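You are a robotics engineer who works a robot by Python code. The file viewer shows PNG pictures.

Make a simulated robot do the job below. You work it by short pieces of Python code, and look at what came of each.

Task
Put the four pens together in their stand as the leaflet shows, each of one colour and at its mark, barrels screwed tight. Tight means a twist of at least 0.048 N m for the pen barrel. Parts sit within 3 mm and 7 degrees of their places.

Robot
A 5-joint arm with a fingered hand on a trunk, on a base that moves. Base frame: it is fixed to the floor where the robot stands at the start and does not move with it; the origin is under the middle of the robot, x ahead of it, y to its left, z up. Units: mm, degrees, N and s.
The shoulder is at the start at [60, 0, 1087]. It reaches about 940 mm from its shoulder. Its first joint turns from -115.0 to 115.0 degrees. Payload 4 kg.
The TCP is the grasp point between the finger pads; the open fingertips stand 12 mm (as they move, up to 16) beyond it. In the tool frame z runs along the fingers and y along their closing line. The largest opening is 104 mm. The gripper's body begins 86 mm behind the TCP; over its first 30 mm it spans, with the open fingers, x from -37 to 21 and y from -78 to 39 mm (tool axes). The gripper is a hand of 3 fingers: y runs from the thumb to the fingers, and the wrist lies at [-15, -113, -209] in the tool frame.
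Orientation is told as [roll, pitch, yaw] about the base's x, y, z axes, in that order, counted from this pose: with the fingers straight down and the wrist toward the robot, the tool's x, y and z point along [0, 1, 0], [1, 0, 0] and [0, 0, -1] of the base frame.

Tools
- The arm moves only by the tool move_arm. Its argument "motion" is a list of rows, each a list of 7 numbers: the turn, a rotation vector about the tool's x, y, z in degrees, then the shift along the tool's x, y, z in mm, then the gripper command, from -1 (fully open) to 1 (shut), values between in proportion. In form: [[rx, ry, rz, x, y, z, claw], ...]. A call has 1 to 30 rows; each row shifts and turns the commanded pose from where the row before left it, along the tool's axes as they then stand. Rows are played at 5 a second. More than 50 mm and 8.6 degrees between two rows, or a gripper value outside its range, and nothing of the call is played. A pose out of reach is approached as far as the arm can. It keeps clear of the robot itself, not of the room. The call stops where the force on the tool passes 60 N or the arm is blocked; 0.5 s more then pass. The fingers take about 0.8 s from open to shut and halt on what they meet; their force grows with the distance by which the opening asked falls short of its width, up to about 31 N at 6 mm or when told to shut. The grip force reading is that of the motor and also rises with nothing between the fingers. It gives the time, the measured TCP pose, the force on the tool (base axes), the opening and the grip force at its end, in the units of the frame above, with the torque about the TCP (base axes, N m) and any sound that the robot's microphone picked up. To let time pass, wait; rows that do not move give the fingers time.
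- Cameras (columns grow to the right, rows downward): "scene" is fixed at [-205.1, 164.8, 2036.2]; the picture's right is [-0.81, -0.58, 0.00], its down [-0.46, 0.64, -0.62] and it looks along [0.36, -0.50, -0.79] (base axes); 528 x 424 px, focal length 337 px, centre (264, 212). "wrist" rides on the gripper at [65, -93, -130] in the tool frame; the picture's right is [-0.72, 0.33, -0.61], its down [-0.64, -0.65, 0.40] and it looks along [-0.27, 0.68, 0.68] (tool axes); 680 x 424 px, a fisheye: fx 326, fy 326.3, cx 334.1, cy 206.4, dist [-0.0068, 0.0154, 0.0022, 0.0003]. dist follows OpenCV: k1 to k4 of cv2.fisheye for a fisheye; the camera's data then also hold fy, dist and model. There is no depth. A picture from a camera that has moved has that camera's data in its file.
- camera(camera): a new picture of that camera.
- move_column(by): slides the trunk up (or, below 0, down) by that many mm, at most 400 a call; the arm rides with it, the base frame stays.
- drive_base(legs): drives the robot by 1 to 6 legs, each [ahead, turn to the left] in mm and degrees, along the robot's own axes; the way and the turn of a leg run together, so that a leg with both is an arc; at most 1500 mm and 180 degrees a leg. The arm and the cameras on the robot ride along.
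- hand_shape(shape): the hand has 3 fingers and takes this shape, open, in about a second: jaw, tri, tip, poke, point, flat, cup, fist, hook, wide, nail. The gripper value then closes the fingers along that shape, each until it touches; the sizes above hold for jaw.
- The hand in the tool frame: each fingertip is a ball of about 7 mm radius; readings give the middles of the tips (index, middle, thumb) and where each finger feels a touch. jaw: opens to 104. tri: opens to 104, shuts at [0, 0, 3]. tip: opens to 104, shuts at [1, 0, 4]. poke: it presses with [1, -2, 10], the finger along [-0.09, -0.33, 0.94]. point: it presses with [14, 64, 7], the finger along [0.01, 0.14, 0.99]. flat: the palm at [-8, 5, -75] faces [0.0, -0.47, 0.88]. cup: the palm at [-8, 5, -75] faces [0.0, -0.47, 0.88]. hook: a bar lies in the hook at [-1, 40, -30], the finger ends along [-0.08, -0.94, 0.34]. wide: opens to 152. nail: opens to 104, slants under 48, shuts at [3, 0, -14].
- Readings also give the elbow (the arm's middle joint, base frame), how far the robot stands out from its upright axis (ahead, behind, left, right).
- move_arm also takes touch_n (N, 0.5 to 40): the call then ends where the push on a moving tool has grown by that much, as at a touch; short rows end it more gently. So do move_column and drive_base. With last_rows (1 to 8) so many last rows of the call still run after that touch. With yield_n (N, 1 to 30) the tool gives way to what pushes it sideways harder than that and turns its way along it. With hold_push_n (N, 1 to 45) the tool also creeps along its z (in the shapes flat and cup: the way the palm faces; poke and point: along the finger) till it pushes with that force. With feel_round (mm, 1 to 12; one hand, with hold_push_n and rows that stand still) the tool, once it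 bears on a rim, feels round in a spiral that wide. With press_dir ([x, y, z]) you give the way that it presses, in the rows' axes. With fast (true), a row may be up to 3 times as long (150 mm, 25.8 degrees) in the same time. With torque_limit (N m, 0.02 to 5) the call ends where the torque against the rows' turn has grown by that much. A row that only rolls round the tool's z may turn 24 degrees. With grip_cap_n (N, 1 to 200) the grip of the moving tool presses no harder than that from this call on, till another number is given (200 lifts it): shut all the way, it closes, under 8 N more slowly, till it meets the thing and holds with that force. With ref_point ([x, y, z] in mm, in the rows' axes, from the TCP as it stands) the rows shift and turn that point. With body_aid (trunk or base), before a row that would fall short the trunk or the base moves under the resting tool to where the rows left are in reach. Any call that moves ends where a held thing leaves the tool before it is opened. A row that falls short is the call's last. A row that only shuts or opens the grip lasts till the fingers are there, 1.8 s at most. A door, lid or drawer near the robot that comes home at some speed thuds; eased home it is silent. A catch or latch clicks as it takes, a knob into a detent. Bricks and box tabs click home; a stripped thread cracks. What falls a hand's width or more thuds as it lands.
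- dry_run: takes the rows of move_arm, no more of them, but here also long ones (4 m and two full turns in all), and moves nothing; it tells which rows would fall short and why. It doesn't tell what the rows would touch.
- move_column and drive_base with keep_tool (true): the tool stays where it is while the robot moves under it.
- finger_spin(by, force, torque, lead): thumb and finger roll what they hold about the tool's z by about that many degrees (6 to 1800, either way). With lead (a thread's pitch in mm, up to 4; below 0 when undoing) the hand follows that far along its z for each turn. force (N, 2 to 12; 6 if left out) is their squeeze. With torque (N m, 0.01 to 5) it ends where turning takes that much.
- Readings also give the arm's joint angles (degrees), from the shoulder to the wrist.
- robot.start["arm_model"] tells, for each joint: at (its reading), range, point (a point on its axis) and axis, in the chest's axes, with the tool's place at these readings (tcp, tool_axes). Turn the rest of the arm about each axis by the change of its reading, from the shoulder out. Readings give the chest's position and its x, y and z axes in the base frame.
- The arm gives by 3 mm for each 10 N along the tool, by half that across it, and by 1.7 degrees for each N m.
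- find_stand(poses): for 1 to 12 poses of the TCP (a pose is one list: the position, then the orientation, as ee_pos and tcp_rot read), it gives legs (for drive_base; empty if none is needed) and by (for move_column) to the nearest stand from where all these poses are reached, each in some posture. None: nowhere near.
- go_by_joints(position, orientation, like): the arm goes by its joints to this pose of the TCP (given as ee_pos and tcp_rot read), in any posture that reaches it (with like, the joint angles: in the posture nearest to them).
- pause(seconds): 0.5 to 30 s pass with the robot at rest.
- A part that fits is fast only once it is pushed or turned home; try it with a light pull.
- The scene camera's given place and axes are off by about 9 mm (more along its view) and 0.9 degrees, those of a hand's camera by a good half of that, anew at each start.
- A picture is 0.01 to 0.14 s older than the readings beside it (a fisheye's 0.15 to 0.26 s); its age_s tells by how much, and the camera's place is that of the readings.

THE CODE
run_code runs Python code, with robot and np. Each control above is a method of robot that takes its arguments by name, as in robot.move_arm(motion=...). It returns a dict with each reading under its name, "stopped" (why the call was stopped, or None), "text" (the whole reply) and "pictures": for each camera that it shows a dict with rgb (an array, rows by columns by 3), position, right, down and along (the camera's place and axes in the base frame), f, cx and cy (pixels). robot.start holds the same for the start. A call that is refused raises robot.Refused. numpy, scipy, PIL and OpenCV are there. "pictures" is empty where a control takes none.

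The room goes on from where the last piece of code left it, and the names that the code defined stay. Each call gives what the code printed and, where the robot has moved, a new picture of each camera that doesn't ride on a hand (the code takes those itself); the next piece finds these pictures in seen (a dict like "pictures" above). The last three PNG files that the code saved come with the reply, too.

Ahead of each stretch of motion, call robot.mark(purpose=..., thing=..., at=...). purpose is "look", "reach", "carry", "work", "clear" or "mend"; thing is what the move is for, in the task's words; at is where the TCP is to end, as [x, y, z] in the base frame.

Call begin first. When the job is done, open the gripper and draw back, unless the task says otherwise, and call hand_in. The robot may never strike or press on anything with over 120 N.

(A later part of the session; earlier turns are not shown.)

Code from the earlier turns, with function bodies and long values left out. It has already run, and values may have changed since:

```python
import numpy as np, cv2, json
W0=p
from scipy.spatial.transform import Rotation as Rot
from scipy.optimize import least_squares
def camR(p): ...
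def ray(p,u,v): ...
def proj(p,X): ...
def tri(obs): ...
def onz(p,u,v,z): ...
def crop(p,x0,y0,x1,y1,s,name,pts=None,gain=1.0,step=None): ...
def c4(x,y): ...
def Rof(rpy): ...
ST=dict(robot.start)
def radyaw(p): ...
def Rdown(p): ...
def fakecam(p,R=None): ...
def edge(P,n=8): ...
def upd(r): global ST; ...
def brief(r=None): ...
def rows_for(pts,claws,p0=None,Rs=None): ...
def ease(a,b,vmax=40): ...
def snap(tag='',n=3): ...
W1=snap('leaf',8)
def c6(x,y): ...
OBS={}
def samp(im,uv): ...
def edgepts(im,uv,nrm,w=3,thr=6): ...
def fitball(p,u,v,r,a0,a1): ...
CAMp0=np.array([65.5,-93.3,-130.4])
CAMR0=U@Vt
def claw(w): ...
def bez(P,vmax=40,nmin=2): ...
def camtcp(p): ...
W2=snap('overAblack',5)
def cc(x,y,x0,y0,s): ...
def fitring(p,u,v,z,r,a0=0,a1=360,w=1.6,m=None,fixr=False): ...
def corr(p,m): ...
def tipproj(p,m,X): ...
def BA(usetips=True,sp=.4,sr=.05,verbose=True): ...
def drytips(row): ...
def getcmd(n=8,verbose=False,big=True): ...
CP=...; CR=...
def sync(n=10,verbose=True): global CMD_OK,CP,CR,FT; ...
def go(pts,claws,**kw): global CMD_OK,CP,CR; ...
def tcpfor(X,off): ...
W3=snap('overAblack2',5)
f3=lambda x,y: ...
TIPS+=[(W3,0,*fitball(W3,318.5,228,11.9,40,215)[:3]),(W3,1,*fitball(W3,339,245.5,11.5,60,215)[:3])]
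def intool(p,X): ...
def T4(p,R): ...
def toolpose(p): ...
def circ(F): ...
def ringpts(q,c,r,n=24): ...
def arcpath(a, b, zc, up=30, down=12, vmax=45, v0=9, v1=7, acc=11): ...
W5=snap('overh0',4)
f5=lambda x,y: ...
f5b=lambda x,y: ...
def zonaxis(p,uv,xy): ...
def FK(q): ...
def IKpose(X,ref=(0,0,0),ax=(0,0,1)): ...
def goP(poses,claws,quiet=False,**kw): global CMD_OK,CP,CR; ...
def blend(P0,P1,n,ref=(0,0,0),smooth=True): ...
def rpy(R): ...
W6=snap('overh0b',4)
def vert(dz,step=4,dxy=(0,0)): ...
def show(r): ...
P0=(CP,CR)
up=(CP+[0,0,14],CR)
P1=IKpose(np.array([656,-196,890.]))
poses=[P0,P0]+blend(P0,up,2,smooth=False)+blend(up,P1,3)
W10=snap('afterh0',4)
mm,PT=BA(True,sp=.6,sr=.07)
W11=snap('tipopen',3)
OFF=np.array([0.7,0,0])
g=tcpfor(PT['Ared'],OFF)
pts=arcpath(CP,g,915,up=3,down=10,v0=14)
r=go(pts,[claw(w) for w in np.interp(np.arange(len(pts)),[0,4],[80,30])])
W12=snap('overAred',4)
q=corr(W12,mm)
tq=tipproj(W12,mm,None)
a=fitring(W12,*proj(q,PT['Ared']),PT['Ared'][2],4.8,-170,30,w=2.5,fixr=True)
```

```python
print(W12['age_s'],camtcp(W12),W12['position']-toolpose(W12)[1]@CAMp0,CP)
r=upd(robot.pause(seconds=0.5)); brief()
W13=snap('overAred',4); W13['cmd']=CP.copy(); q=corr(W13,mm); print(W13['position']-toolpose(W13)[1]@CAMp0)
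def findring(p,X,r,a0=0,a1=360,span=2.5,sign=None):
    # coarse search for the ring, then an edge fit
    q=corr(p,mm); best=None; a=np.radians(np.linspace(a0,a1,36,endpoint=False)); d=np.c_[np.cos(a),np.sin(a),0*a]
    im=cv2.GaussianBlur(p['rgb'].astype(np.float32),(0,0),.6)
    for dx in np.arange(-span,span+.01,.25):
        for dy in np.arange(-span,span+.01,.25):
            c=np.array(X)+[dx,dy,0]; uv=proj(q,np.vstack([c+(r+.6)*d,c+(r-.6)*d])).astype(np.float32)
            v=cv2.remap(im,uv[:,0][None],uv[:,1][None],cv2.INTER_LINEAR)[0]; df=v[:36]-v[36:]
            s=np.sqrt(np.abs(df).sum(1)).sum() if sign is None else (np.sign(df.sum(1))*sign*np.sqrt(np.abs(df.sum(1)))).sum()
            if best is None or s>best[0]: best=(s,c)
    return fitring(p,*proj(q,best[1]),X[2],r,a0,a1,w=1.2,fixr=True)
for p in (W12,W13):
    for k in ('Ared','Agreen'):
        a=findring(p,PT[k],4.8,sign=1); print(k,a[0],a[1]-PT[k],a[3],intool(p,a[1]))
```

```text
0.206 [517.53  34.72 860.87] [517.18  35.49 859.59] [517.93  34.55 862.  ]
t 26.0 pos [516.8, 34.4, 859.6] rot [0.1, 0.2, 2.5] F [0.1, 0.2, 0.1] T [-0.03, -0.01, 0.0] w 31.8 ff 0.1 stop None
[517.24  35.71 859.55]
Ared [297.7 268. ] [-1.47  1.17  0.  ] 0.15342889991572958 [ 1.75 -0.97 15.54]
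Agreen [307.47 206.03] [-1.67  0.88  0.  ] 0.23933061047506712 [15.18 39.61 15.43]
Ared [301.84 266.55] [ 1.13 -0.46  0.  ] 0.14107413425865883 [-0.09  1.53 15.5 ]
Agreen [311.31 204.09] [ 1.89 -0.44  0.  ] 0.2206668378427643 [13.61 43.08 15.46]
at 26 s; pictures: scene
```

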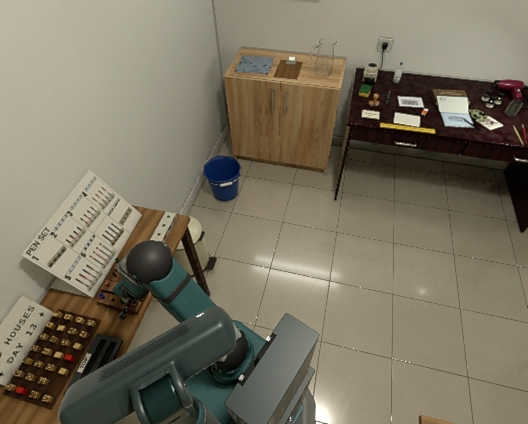

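```python
def toolpose(p):
    if 'tp' in p: return p['tp']
    M=camR(p);U,_,Vt=np.linalg.svd(M);M=U@Vt
    R=M.T@CAMR0; t=p['position']-R@CAMp0
    R=Rot.from_matrix([R,Rof(p['st']['tcp_rot'])]).mean().as_matrix()
    t=(t+np.array(p['st']['ee_pos']))/2
    p['tp']=(t,R); return t,R
for p in (W2,W3,W5,W6,W10): p['sig']=np.array([.6,.6,2.5])
W1['sig']=np.array([2.5,1.2,.8])
def BA(usetips=True,sp=.45,sr=.07,verbose=True):
    keys=list(OBS); X0=np.array([PT[k] if k in PT else tri(OBS[k])[0] for k in keys])
    pics=[]
    for k in keys:
        for o in OBS[k]:
            if not any(o[0] is q for q in pics): pics.append(o[0])
    idx=[np.array([(i,o[1],o[2]) for i,k in enumerate(keys) for o in OBS[k] if o[0] is p]) for p in pics]
    SG=np.array([p.get('sig',np.ones(3)*sp) for p in pics])
    n=len(pics); groups=[[i for i,k in enumerate(keys) if k[0]==g] for g in 'ABCDEhc']
    hi=[keys.index('h%d'%i) for i in range(4)]
    def res(x):
        m=x[:6]; D=x[6:6+6*n].reshape(-1,6); X=x[6+6*n:].reshape(-1,3); r=[m[:3]/4,m[3:]/.4,(D[:,:3]/SG).ravel(),(D[:,3:]/sr).ravel()]
        for p,d,a in zip(pics,D,idx):
            p['dp']=d; r.append(((proj(corr(p,m),X[a[:,0].astype(int)])-a[:,1:])/.35).ravel())
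        for g in groups:
            if len(g)>1: r.append((X[g,2]-X[g,2].mean())/.2)
        r.append(np.diff(X[hi],2,axis=0).ravel()/.1)
        if usetips:
            for p,i,u,v,rad in TIPS: r.append((tipproj(p,m,p['st']['fingertips'][i])-[u,v])/1.2)
        for fn in EXTRA: r.append(fn(m,dict(zip(keys,X))))
        return np.concatenate(r)
    f=least_squares(res,np.r_[mm,np.zeros(6*n),X0.ravel()],loss='soft_l1',f_scale=2); res(f.x); cov=np.linalg.inv(f.jac.T@f.jac)
    if verbose:
        print('m',f.x[:6],'sd',np.sqrt(np.diag(cov))[:6],'rms',f.fun.std().round(2),'max',abs(f.fun).max().round(1))
        for p in pics: print('  ',p['tag'],p['dp'])
        print('tips',np.array([tipproj(p,f.x[:6],p['st']['fingertips'][i])-[u,v] for p,i,u,v,rad in TIPS]).ravel())
    return f.x[:6],dict(zip(keys,f.x[6+6*n:].reshape(-1,3)))
EXTRA=[]
for k in ('Ared','Agreen'): OBS[k].append((W13,*findring(W13,PT[k],4.8,sign=1)[0]))
OBS['Ablue'].append((W13,*findring(W13,PT['Ablue'],4.8,sign=1)[0]))
TIPS.append((W13,0,*fitball(W13,325.5,235,11.7,40,215)[:3])); W13['st']['fingertips']=[[0.2,22.1,4],[-9,-4,-47],[0.4,-22.9,3.3]]
q=corr(W11,mm)
for k in ('Dred','Dblue'): OBS[k].append((W11,*findring(W11,PT[k],5.3,sign=1)[0]))
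for k in ('Egreen','Eblue'): OBS[k].append((W11,*findring(W11,PT[k],4.7,sign=-1)[0]))
crop(W11,215,235,345,345,9,'v.png',gain=1.1,pts=proj(q,list(PT.values())))
crop(W13,200,0,680,424,3,'w.png',gain=1.5,pts=proj(corr(W13,mm),list(PT.values())))
```

```text
at 26 s; pictures: v.png, w.png
```

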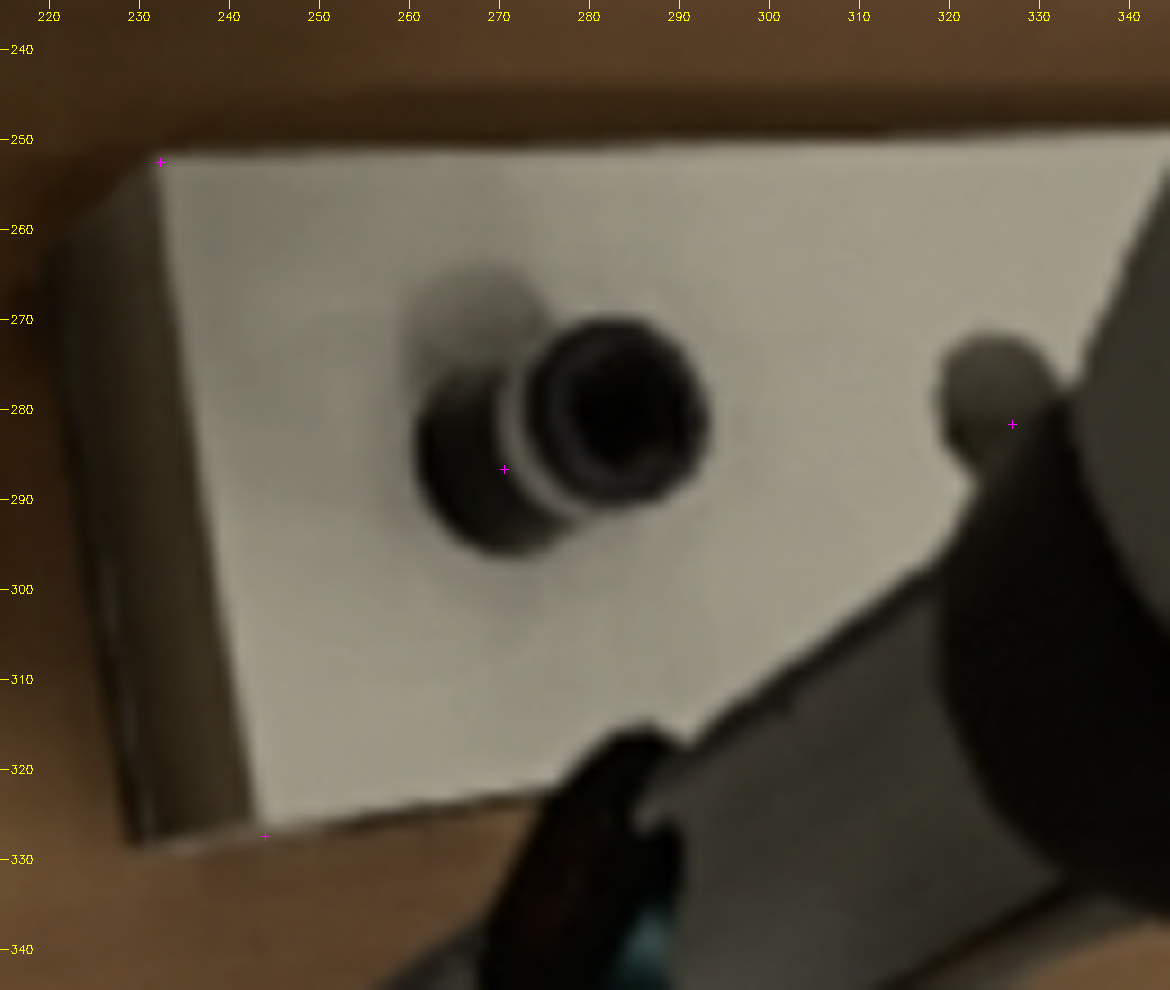

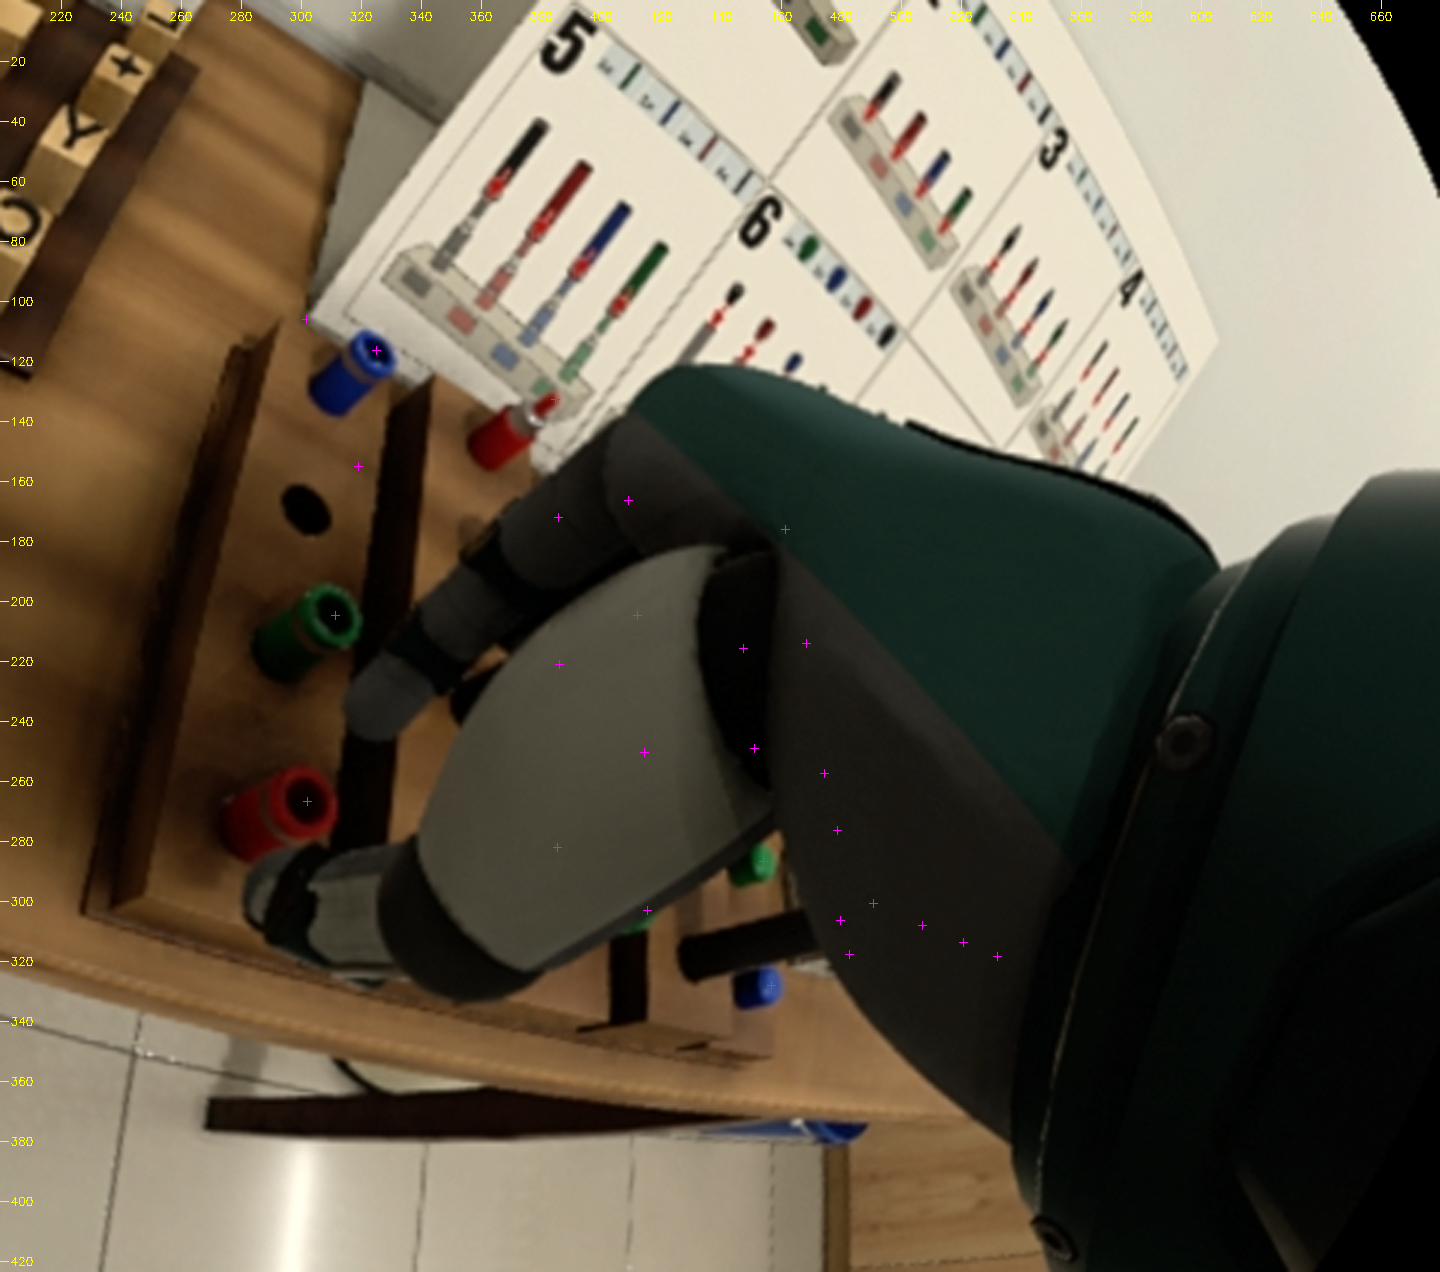

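```python
OBS['stand_bl'].append((W11,*cc(158,155,215,235,9))); OBS['stand_fl'].append((W11,*cc(262,828,215,235,9)))
OBS['h0'].append((W11,*fitring(W11,270.2,285.8,829,7.3,100,250,w=1.5,fixr=True)[0]))
OBS['h1'].append((W11,*fitring(W11,326.3,280.8,829,7.4,-20,130,w=1.5,fixr=True)[0])); print(OBS['h1'][-1][1:],OBS['h1'][-2][1:])
mm,PT=BA(True)
for k in PT: print(k,PT[k])
print(intool(W13,PT['Ared']))
```

```text
(np.float64(326.5147017224956), np.float64(280.66135509110836)) (np.float64(326.88069274531813), np.float64(280.91380679372514))
m [-6.47 -2.58 -5.21  0.17 -0.22 -0.15] sd [0.65 1.24 1.2  0.11 0.11 0.09] rms 0.71 max 3.5
   start [-0.63  0.13  0.31  0.07 -0.02 -0.  ]
   leaf [-0.59 -0.61 -0.35 -0.    0.04 -0.09]
   overAblack [ 0.55 -0.32  2.16  0.05 -0.03  0.  ]
   overAred [ 0.21 -0.07  0.16 -0.    0.01  0.02]
   overAblack2 [-0.04 -0.06  0.83 -0.09 -0.   -0.01]
   gripAblack [-0.35 -0.26 -0.11  0.   -0.02  0.08]
   overh0 [ 1.04  0.93  0.14 -0.02  0.01 -0.04]
   tipopen [-0.31 -0.3  -0.32 -0.   -0.01  0.01]
   afterh0 [ 0.03 -0.07 -1.43 -0.01  0.    0.04]
   overh0b [ 0.42  0.83  0.84  0.01 -0.01 -0.01]
tips [-1.21  1.1  -1.06  2.54  0.6  -0.2  -0.14 -0.12  0.91 -1.17  0.62 -0.17  0.03 -0.52 -0.29 -0.94  0.19 -0.62]
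Ablue [638.24  82.16 846.37]
Ablack [597.89  66.6  846.34]
Agreen [557.74  51.12 846.39]
Ared [517.53  35.62 846.36]
Bred [654.79  38.33 866.42]
Bgreen [614.39  22.64 866.46]
Bblack [574.6    7.27 866.44]
Bblue [534.2   -8.31 866.49]
Cblack [671.88  -4.99 852.1 ]
Cblue [631.67 -20.81 852.1 ]
Cred [591.53 -36.27 852.15]
Cgreen [551.37 -51.7  852.19]
Dgreen [689.08 -48.77 879.91]
Dred [648.2  -64.71 879.94]
Dblue [608.19 -80.06 879.78]
Dblack [568.49 -95.32 879.92]
Ered [704.96 -92.92 828.65]
Eblack [ 665.37 -108.18  828.61]
Egreen [ 625.16 -123.77  828.62]
Eblue [ 584.93 -139.42  828.63]
h0 [ 656.11 -199.17  829.88]
leafbl [684.3  104.29 804.24]
stand_bl [ 670.87 -167.42  829.07]
stand_fl [ 623.96 -185.17  829.24]
h1 [ 674.04 -245.68  829.89]
h2 [ 692.   -292.19  829.91]
h3 [ 709.97 -338.68  829.93]
[ 0.63  0.24 13.46]
at 26 s; pictures: none, as the robot has not moved
```

```python
def cur(): 
    p=robot.camera(camera='wrist')['pictures']['wrist']; p['st']=dict(ST); return toolpose(p)
def gam(p,g=.6): return (255*(p['rgb']/255.)**g).astype(np.uint8)
g=np.array([517.7,35.1,842.6])
pts=ease(CP,g,10)
r=go(pts+[g],[claw(24)]*len(pts)+[1],grip_cap_n=15); show(r)
W14=snap('gripAred',4); tq=tipproj(W14,mm,None); q=corr(W14,mm); print(toolpose(W14)[0],intool(W14,PT['Ared']))
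crop(gam(W14),270,215,370,315,11,'v.png',pts=np.vstack([proj(tq,ST['fingertips']),ringpts(q,PT['Ared'],4.8,12)]))
```

```text
t 28.5 pos [517.0, 34.1, 842.2] rot [0.1, 0.2, 2.5] F [0.8, 0.0, 0.0] T [-0.01, -0.02, 0.03] w 8.9 ff 15.0 stop None
    fingertips: [[2.3, 10.5, 3.9], [-8.6, -4.0, -53.0], [0.0, -10.9, 3.2]] | touch: [[1.5, 6.5, 3.7], -, [0.3, -6.4, 2.4]]
[517.04  34.73 842.83] [ 0.87  0.52 -3.53]
at 28 s; pictures: scene, v.png
```

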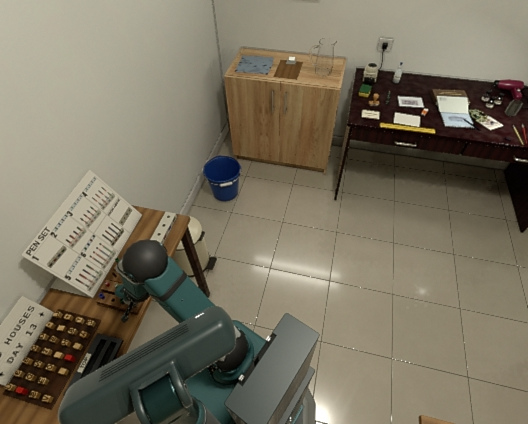

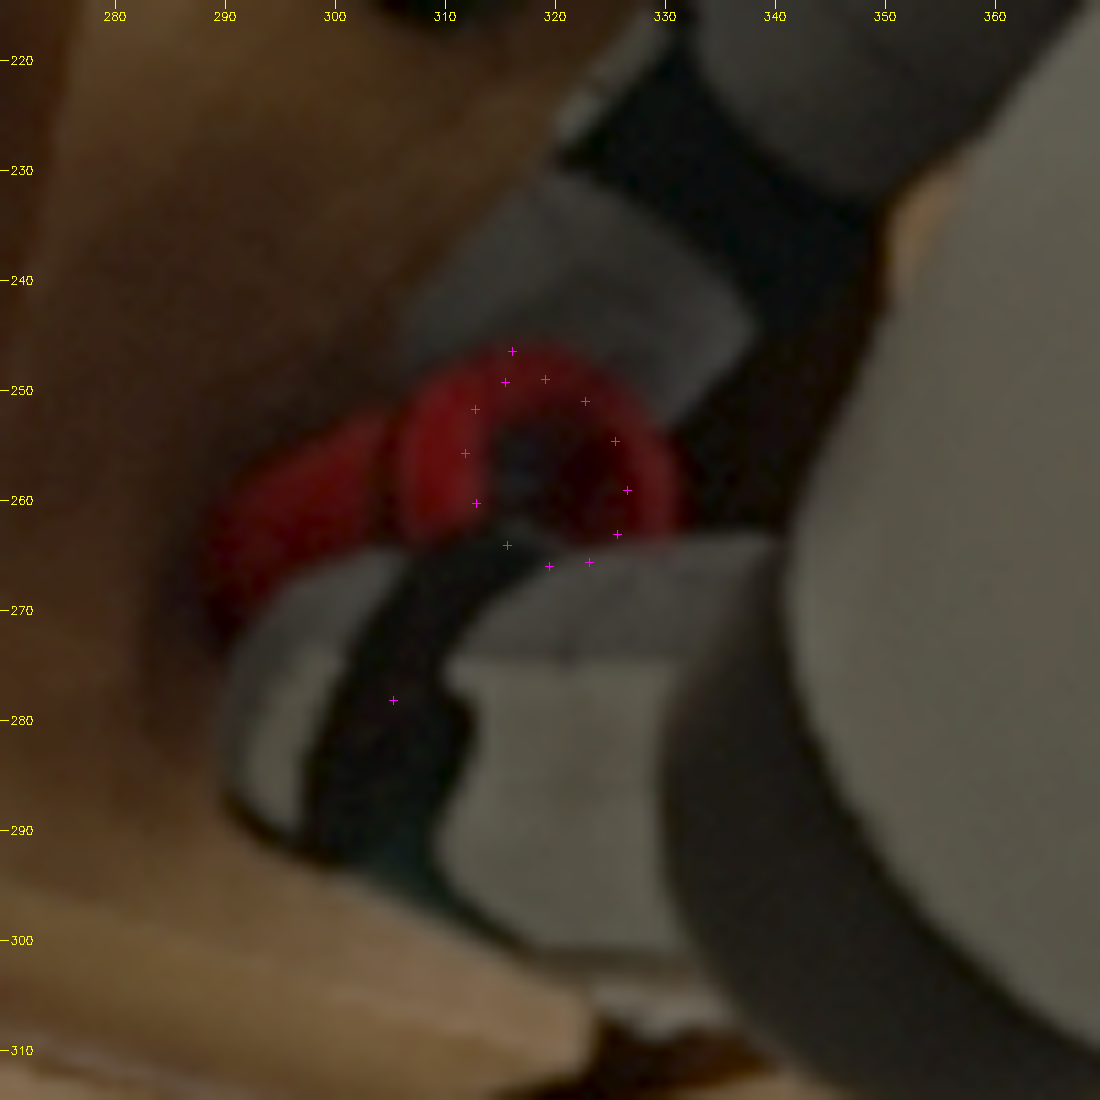

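```python
h=tcpfor(PT['h1'],[0.7,0,0]); h[2]=880
pts=arcpath(CP,h,938,up=28,down=10)
robot.mark(purpose='carry',thing='red cap',at=[float(h[0]),float(h[1]),845.])
r=go(pts+[pts[-1]]*2,1); show(r)
W15=snap('overh1',4); tq=tipproj(W15,mm,None); q=corr(W15,mm); print(toolpose(W15)[0],CP,intool(W15,PT['h1']))
def cylpts(tq,top,bot,r):
    return np.vstack([ringpts(tq,top,r,16),ringpts(tq,bot,r,16)])
crop(gam(W15),240,220,350,320,11,'v.png',pts=np.vstack([cylpts(tq,[.7,-.1,-3.6],[.7,-.1,36],7),ringpts(q,PT['h1'],7.4,12)]))
```

```text
t 32.0 pos [673.1, -245.9, 880.1] rot [0.0, 0.1, -23.1] F [0.0, -0.3, 0.3] T [0.0, -0.01, 0.0] w 9.0 ff 15.0 stop None
    mean force: [0.23, -0.12, -0.5] | fingertips: [[2.3, 10.5, 3.9], [-9.1, -3.4, -59.0], [0.8, -10.6, 1.6]] | touch: [[1.3, 6.7, 3.5], -, [1.5, -4.3, 3.1]]
[ 672.87 -245.65  880.08] [ 673.77 -246.33  880.  ] [ 0.42  1.09 50.19]
at 32 s; pictures: scene, v.png
```

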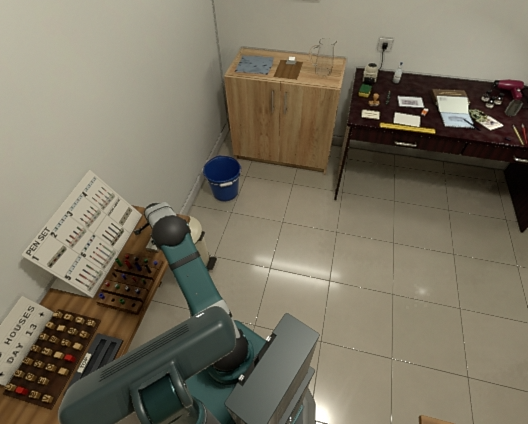

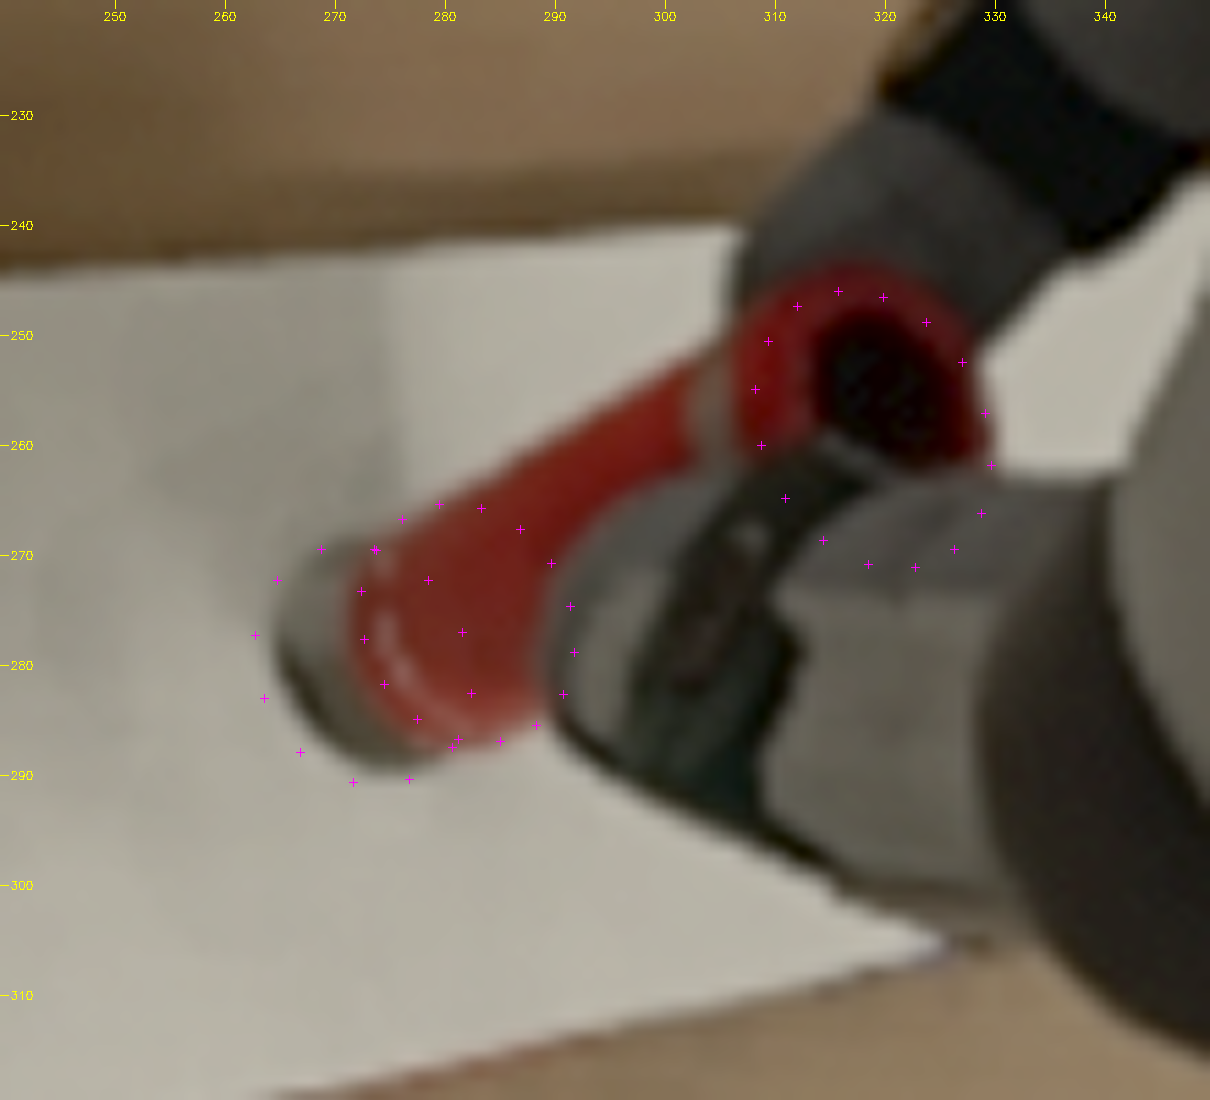

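```python
def fitringq(p,q,u,v,z,r,a0=0,a1=360,w=1.3,fixr=True,ref='img'):
    # a0,a1: picture angles (0 = right, 90 = down) of the visible arc
    c=onz(q,u,v,z)
    for it in range(4):
        a=np.radians(np.arange(0,360,5)); d=np.c_[np.cos(a),np.sin(a),0*a]
        uv=proj(q,c+r*d); n=proj(q,c+(r+.1)*d)-uv; n/=np.linalg.norm(n,axis=1)[:,None]
        ang=(np.degrees(np.arctan2(*(uv-proj(q,c)).T[::-1]))-a0)%360; k=ang<=(a1-a0)
        E,g=edgepts(p['rgb'],uv[k],n[k],w,2)
        if len(E)<6: return None
        X=np.array([onz(q,*e,z) for e in E])
        f=least_squares(lambda k:np.hypot(*(X[:,:2]-k[:2]).T)-(r if fixr else k[2]),[c[0],c[1],r],loss='cauchy',f_scale=.15)
        c=np.r_[f.x[:2],z]; r=r if fixr else f.x[2]
    return dict(uv=proj(q,c),c=c,r=round(float(r),2),sd=round(float(np.std(f.fun)),2),n=len(E))
top=fitringq(W15,tq,319.5,256,-3.6,4.8,170,380); print(top)
bot=fitringq(W15,tq,281,277,35,7,75,215); print(bot)
hole=fitringq(W15,q,273.7,278.5,PT['h1'][2],7.4,85,250); print(hole,intool(W15,hole['c']))
print(fitringq(W15,q,273.7,278.5,PT['h1'][2],7.4,85,250,fixr=False))
crop(W15,130,200,350,350,6,'v.png',gain=1.3,pts=proj(q,list(PT.values())))
```

```text
{'uv': array([319.87, 256.38]), 'c': array([ 0.85,  1.27, -3.6 ]), 'r': 4.8, 'sd': 0.22, 'n': 35}
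{'uv': array([281.16, 278.06]), 'c': array([ 1.03, -2.19, 35.  ]), 'r': 7.0, 'sd': 0.12, 'n': 20}
{'uv': array([274.28, 278.93]), 'c': array([ 675.03, -246.77,  829.89]), 'r': 7.4, 'sd': 0.11, 'n': 33} [-0.19  2.42 50.19]
{'uv': array([274.34, 278.94]), 'c': array([ 675.03, -246.81,  829.89]), 'r': 7.44, 'sd': 0.11, 'n': 33}
at 32 s; pictures: v.png
```

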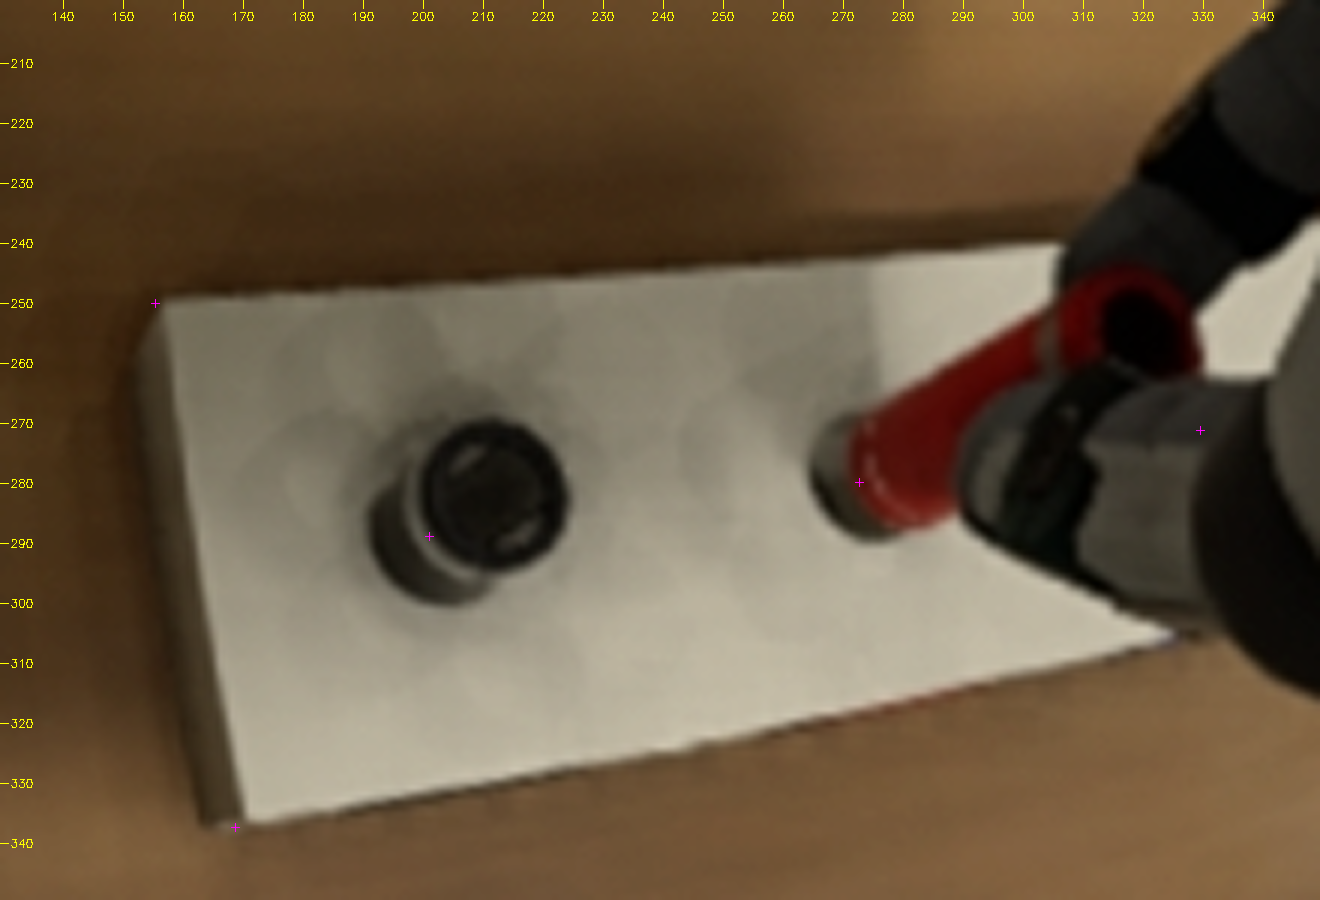

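```python
HAND=np.zeros((424,680),np.uint8)
cv2.fillPoly(HAND,[np.array([(284,262),(296,238),(322,205),(360,160),(405,125),(420,115),(520,130),(680,140),(680,424),(535,424),(530,380),(480,345),(452,290),(380,330),(345,338),(310,332),(284,318),(274,300)])],1)
def standmodel():
    H=np.array([PT['h%d'%i] for i in range(4)]); c=H.mean(0); t=H[3]-H[0]; t[2]=0; t/=np.linalg.norm(t); n=np.array([-t[1],t[0],0])
    return c,t,n
SM=dict(hl=100.0,hw=25.0,dz=0.0,dn=0.0)
def standedges(p,q,w=3.5,mask=None):
    c,t,n=standmodel(); c=c+[0,0,SM['dz']]+n*SM['dn']; out=[]; hl,hw=SM['hl'],SM['hw']
    for name,A,B,nr in [('back',c-hl*t+hw*n,c+hl*t+hw*n,n),('front',c-hl*t-hw*n,c+hl*t-hw*n,-n),('left',c-hl*t-hw*n,c-hl*t+hw*n,-t),('right',c+hl*t-hw*n,c+hl*t+hw*n,t)]:
        L=np.linalg.norm(B-A); X=A+(B-A)*np.arange(3,L-2.9,2.0)[:,None]/L
        uv=proj(q,X); tg=proj(q,X+(B-A)/L*.1)-uv; nn=np.c_[-tg[:,1],tg[:,0]]; nn/=np.linalg.norm(nn,axis=1)[:,None]
        nn*=np.sign(((proj(q,X+nr*.1)-uv)*nn).sum(1))[:,None]
        for x,u,m in zip(X,uv,nn):
            if not(8<u[0]<672 and 8<u[1]<416) or HAND[int(u[1]),int(u[0])] or (mask is not None and mask[int(u[1]),int(u[0])]): continue
            s=np.arange(-w-2,w+2.01,.125); P=(u+s[:,None]*m).astype(np.float32)
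            v=cv2.remap(p['f32'],P[:,0][None],P[:,1][None],cv2.INTER_CUBIC)[0]; b=v[:,2]
            g=b[:-8]-b[8:]; ss=s[4:-4]; i=g.argmax()
            if abs(ss[i])>w or g[i]<5: continue
            vin=v[max(0,i+4-16)]; 
            if vin[2]<.72*vin[0] or vin.max()>1.45*vin.min(): continue
            lo,hi=max(0,i-10),min(len(g),i+11); gg=np.maximum(g[lo:hi]-.3*g[i],0)
            out.append((name,x,m,u+m*(gg*ss[lo:hi]).sum()/gg.sum()))
    return out
def track(p,mask=None,verbose=True,feat=()):
    p['f32']=p['rgb'].astype(np.float32); p['dp']=np.zeros(6)
    for w in (3.5,1.5):
        E=standedges(p,corr(p,mm),w,mask)
        if len(E)<10: print('few edges'); return E
        X=np.array([e[1] for e in E]);N=np.array([e[2] for e in E]);U=np.array([e[3] for e in E])
        def res(d):
            p['dp']=d; q=corr(p,mm); r=[((proj(q,X)-U)*N).sum(1)/.5,d[:3]/p.get('sig',.8),d[3:]/.07]
            for Xf,uv in feat: r.append((proj(q,Xf)-uv)/.25)
            return np.concatenate(r)
        f=least_squares(res,p['dp'],loss='cauchy',f_scale=1.0); p['dp']=f.x
    if verbose:
        nm=np.array([e[0] for e in E]); rr=f.fun[:len(E)]*.5
        print('track dp',f.x,'sd',np.sqrt(np.diag(np.linalg.inv(f.jac.T@f.jac)))[:3],{k:(int((nm==k).sum()),round(float(np.median(rr[nm==k])),2)) for k in set(nm.tolist())})
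    return E
for p in (W11,W15,W10,W5,W0,W1):
    d0=p.get('dp',np.zeros(6)).copy(); E=track(p); print(p['tag'],d0); 
    if p is W15: crop(W15,130,200,350,350,6,'v.png',gain=1.3,pts=np.array([e[3] for e in E]))
    if p is not W15: p['dp']=d0
q=corr(W15,mm); print(proj(q,PT['h1']),hole['uv'],intool(W15,PT['h1']),intool(W15,onz(q,*hole['uv'],PT['h1'][2])))
```

```text
track dp [-0.6   0.06  0.13  0.    0.01  0.  ] sd [0.18 0.19 0.46] {'back': (22, 0.04), 'front': (12, -0.02), 'left': (23, 0.02)}
tipopen [-0.31 -0.3  -0.32 -0.   -0.01  0.01]
track dp [-1.07  1.27 -0.05  0.01  0.01 -0.11] sd [0.11 0.09 0.29] {'back': (48, -0.01), 'front': (36, 0.01), 'left': (23, 0.0)}
overh1 [0. 0. 0. 0. 0. 0.]
track dp [-0.06  0.42 -1.39 -0.   -0.    0.55] sd [0.18 0.2  0.5 ] {'back': (22, 0.01), 'front': (15, 0.02), 'left': (23, -0.0)}
afterh0 [ 0.03 -0.07 -1.43 -0.01  0.    0.04]
track dp [ 0.58  1.49  1.02  0.   -0.   -0.01] sd [0.16 0.2  0.48] {'back': (21, -0.01), 'front': (19, 0.0), 'left': (23, 0.01)}
overh0 [ 1.04  0.93  0.14 -0.02  0.01 -0.04]
track dp [ 0.68  1.1  -0.13  0.    0.04 -0.15] sd [0.56 0.64 0.65] {'back': (98, -0.06), 'front': (98, -0.17), 'left': (23, 0.02), 'right': (23, 0.05)}
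start [-0.63  0.13  0.31  0.07 -0.02 -0.  ]
track dp [-0.27 -1.42 -3.16 -0.01  0.01 -0.  ] sd [0.91 0.9  2.24] {'back': (16, -0.06), 'front': (7, -0.26), 'left': (23, 0.02)}
leaf [-0.59 -0.61 -0.35 -0.    0.04 -0.09]
[274.58 278.85] [274.28 278.93] [-0.33  2.58 50.14] [-0.18  2.39 50.14]
at 32 s; pictures: v.png
```

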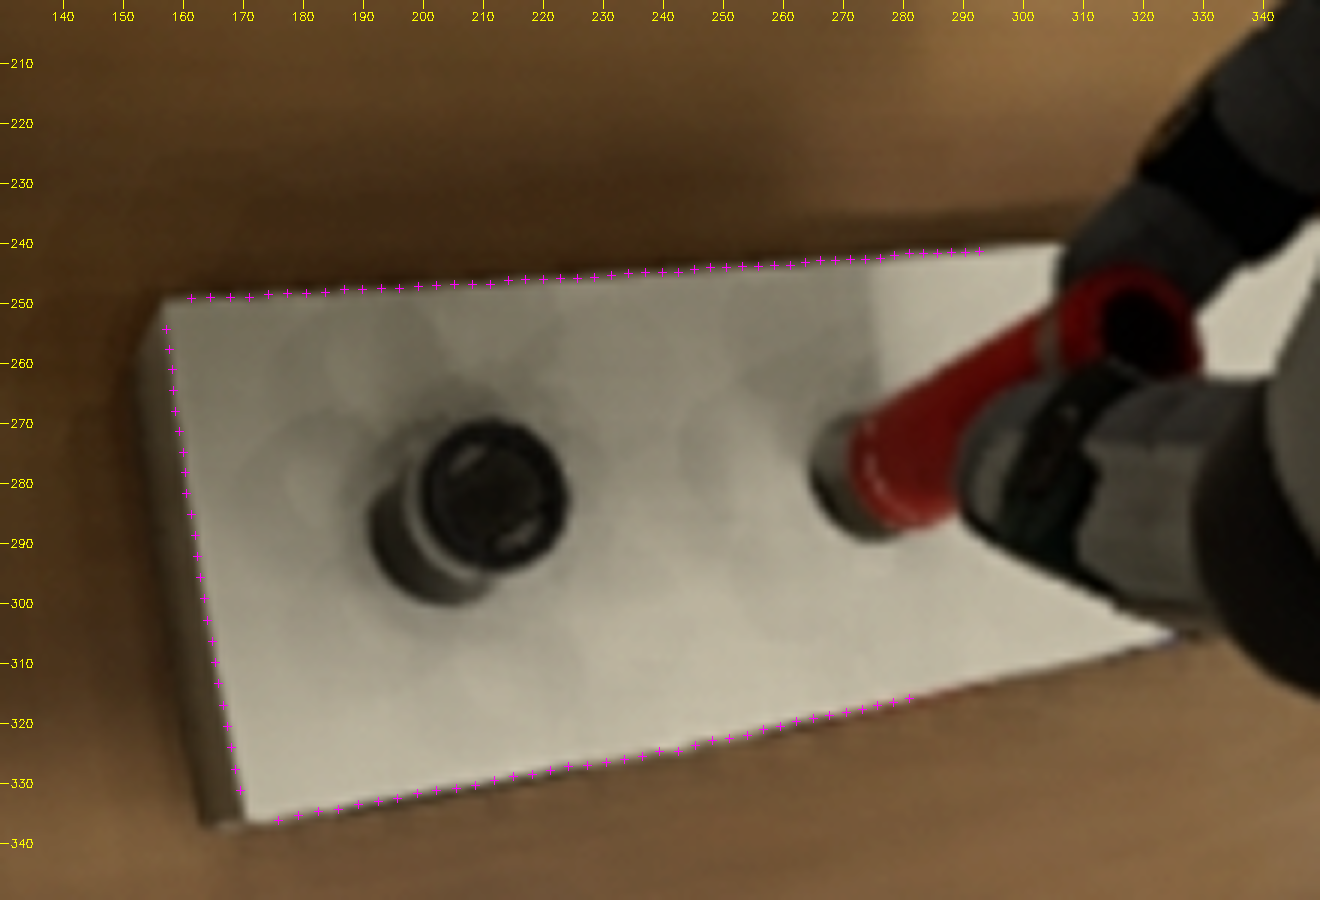

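```python
def truepose(p):
    t,R=toolpose(p); d=p.get('dp',np.zeros(6)); return t+d[:3],Rot.from_rotvec(d[3:],degrees=True).as_matrix()@R
def aim(p,X,ref,ax,dz):
    # commanded pose that brings the held end 'ref' (axis 'ax' upright) to dz over map point X, allowing for the offset seen in picture p
    t,R=truepose(p); e=(CP+CR@ref)-(t+R@ref)
    return IKpose(np.array(X)+[0,0,dz]+e,ref,ax),e
ref=np.array([1.03,-2.3,36.]); ax=bot['c']-top['c']
P1,e=aim(W15,PT['h1'],ref,ax,3); print(P1[0],rpy(P1[1]),e)
ps=blend((CP,CR),P1,3,ref)
r=goP(ps+[ps[-1]]*2,1); show(r)
W16=snap('overh1b',4); track(W16); q=corr(W16,mm)
top=fitringq(W16,tq,319.5,256,-3.6,4.8,170,380); bot=fitringq(W16,tq,281,278,35,7,75,215); print(top,bot)
t,R=truepose(W16); print('end-hole',t+R@(bot['c']+[0,0,1])-PT['h1'],'axis',R@(bot['c']-top['c']))
crop(gam(W16),240,220,350,320,11,'v.png',pts=np.vstack([cylpts(tq,top['c'],bot['c'],7),ringpts(q,PT['h1'],7.4,12)]))
```

```text
[ 674.81 -248.07  868.93] [ -0.26  -5.13 -22.99] [ 1.96 -1.96 -0.03]
t 33.1 pos [673.7, -247.8, 869.4] rot [-0.1, -5.3, -23.0] F [-0.5, -0.1, -0.1] T [-0.01, -0.03, -0.03] w 9.0 ff 15.2 stop None
    mean force: [-0.16, 0.0, -0.44] | fingertips: [[2.3, 10.5, 3.9], [-9.1, -3.4, -59.0], [0.8, -10.6, 1.6]] | touch: [[0.9, 7.0, 3.8], -, [0.8, -6.4, 3.0]]
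track dp [-0.01  0.67  0.78  0.01  0.   -0.12] sd [0.12 0.08 0.28] {'back': (48, 0.05), 'front': (36, 0.0), 'left': (23, 0.02)}
{'uv': array([320.26, 256.21]), 'c': array([ 0.69,  1.52, -3.6 ]), 'r': 4.8, 'sd': 0.22, 'n': 34} {'uv': array([280.94, 277.54]), 'c': array([ 1.32, -2.  , 35.  ]), 'r': 7.0, 'sd': 0.24, 'n': 22}
end-hole [ 1.45 -0.94  3.93] axis [  0.26   0.48 -38.76]
at 33 s; pictures: scene, v.png
```

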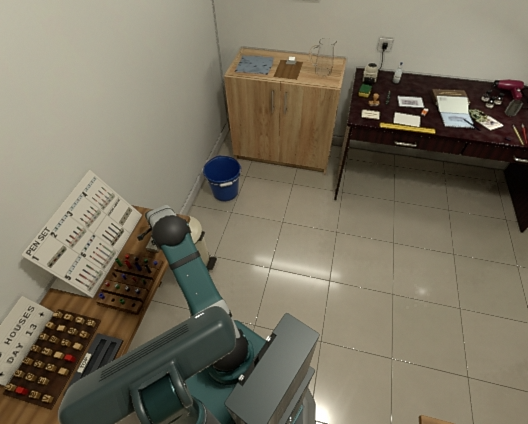

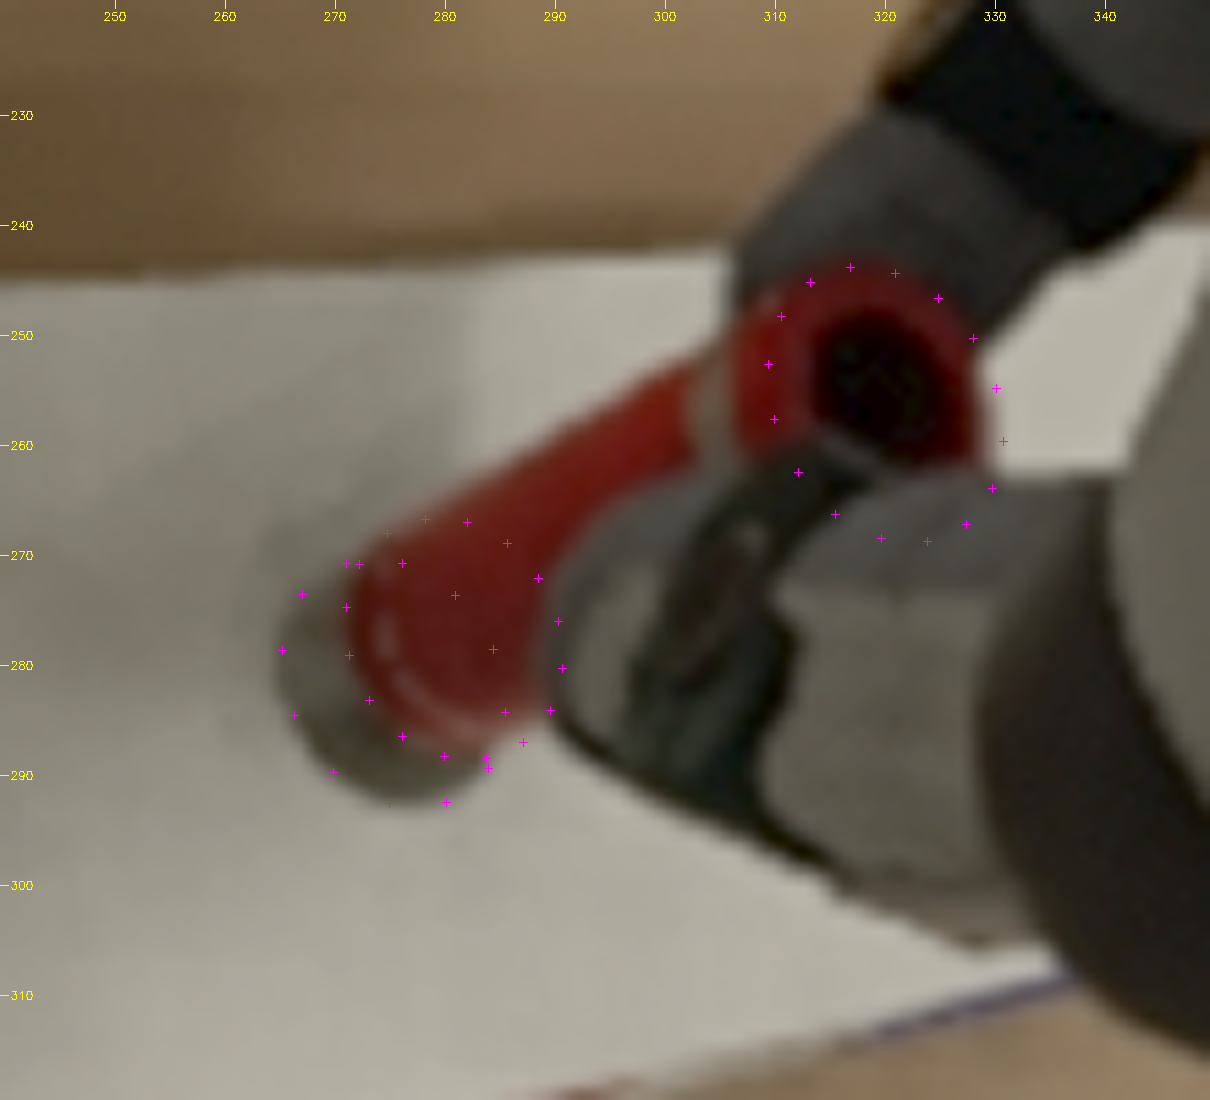

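```python
robot.mark(purpose='work',thing='red cap',at=[float(CP[0]-1.2),float(CP[1]+.8),845.])
ps=[(CP+[-1.25,.8,-1],CR)]+[(CP+[-1.25,.8,-1-4*i],CR) for i in range(1,9)]
r=goP(ps,1,touch_n=8); show(r)
W17=snap('inh1',4); track(W17); q=corr(W17,mm)
top=fitringq(W17,tq,320,256,-3.6,4.8,170,380); print(top)
t,R=truepose(W17); print('top-hole',t+R@top['c']-PT['h1'])
crop(gam(W17),260,220,370,320,11,'v.png',pts=np.vstack([ringpts(tq,top['c'],7,16),ringpts(q,PT['h1'],7.4,12)]))
```

```text
t 35.7 pos [675.1, -248.6, 841.4] rot [-0.2, -5.3, -23.1] F [-0.5, -0.9, 1.5] T [0.0, 0.0, -0.02] w 8.1 ff 14.9 stop stopped in row 9: the force on the tool changed by as much as was asked; the commanded pose now lies on the row's line, as far along as the tool got
    fingertips: [[5.3, 10.7, 3.6], [-9.1, -3.4, -59.0], [0.8, -10.6, 1.6]] | touch: [[4.1, 7.4, 3.9], -, [1.9, -5.7, 2.5]] | stopped in row 9: the force on the tool changed by as much as was asked; the commanded pose now lies on the row's line, as far along as the tool got
track dp [-1.38  0.23  0.65  0.02  0.   -0.04] sd [0.15 0.07 0.29] {'back': (43, -0.01), 'front': (16, 0.04), 'left': (23, 0.0)}
{'uv': array([320.09, 256.3 ]), 'c': array([ 0.75,  1.4 , -3.6 ]), 'r': 4.8, 'sd': 0.15, 'n': 18}
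top-hole [ 0.9  -1.36 15.97]
at 36 s; pictures: scene, v.png
```

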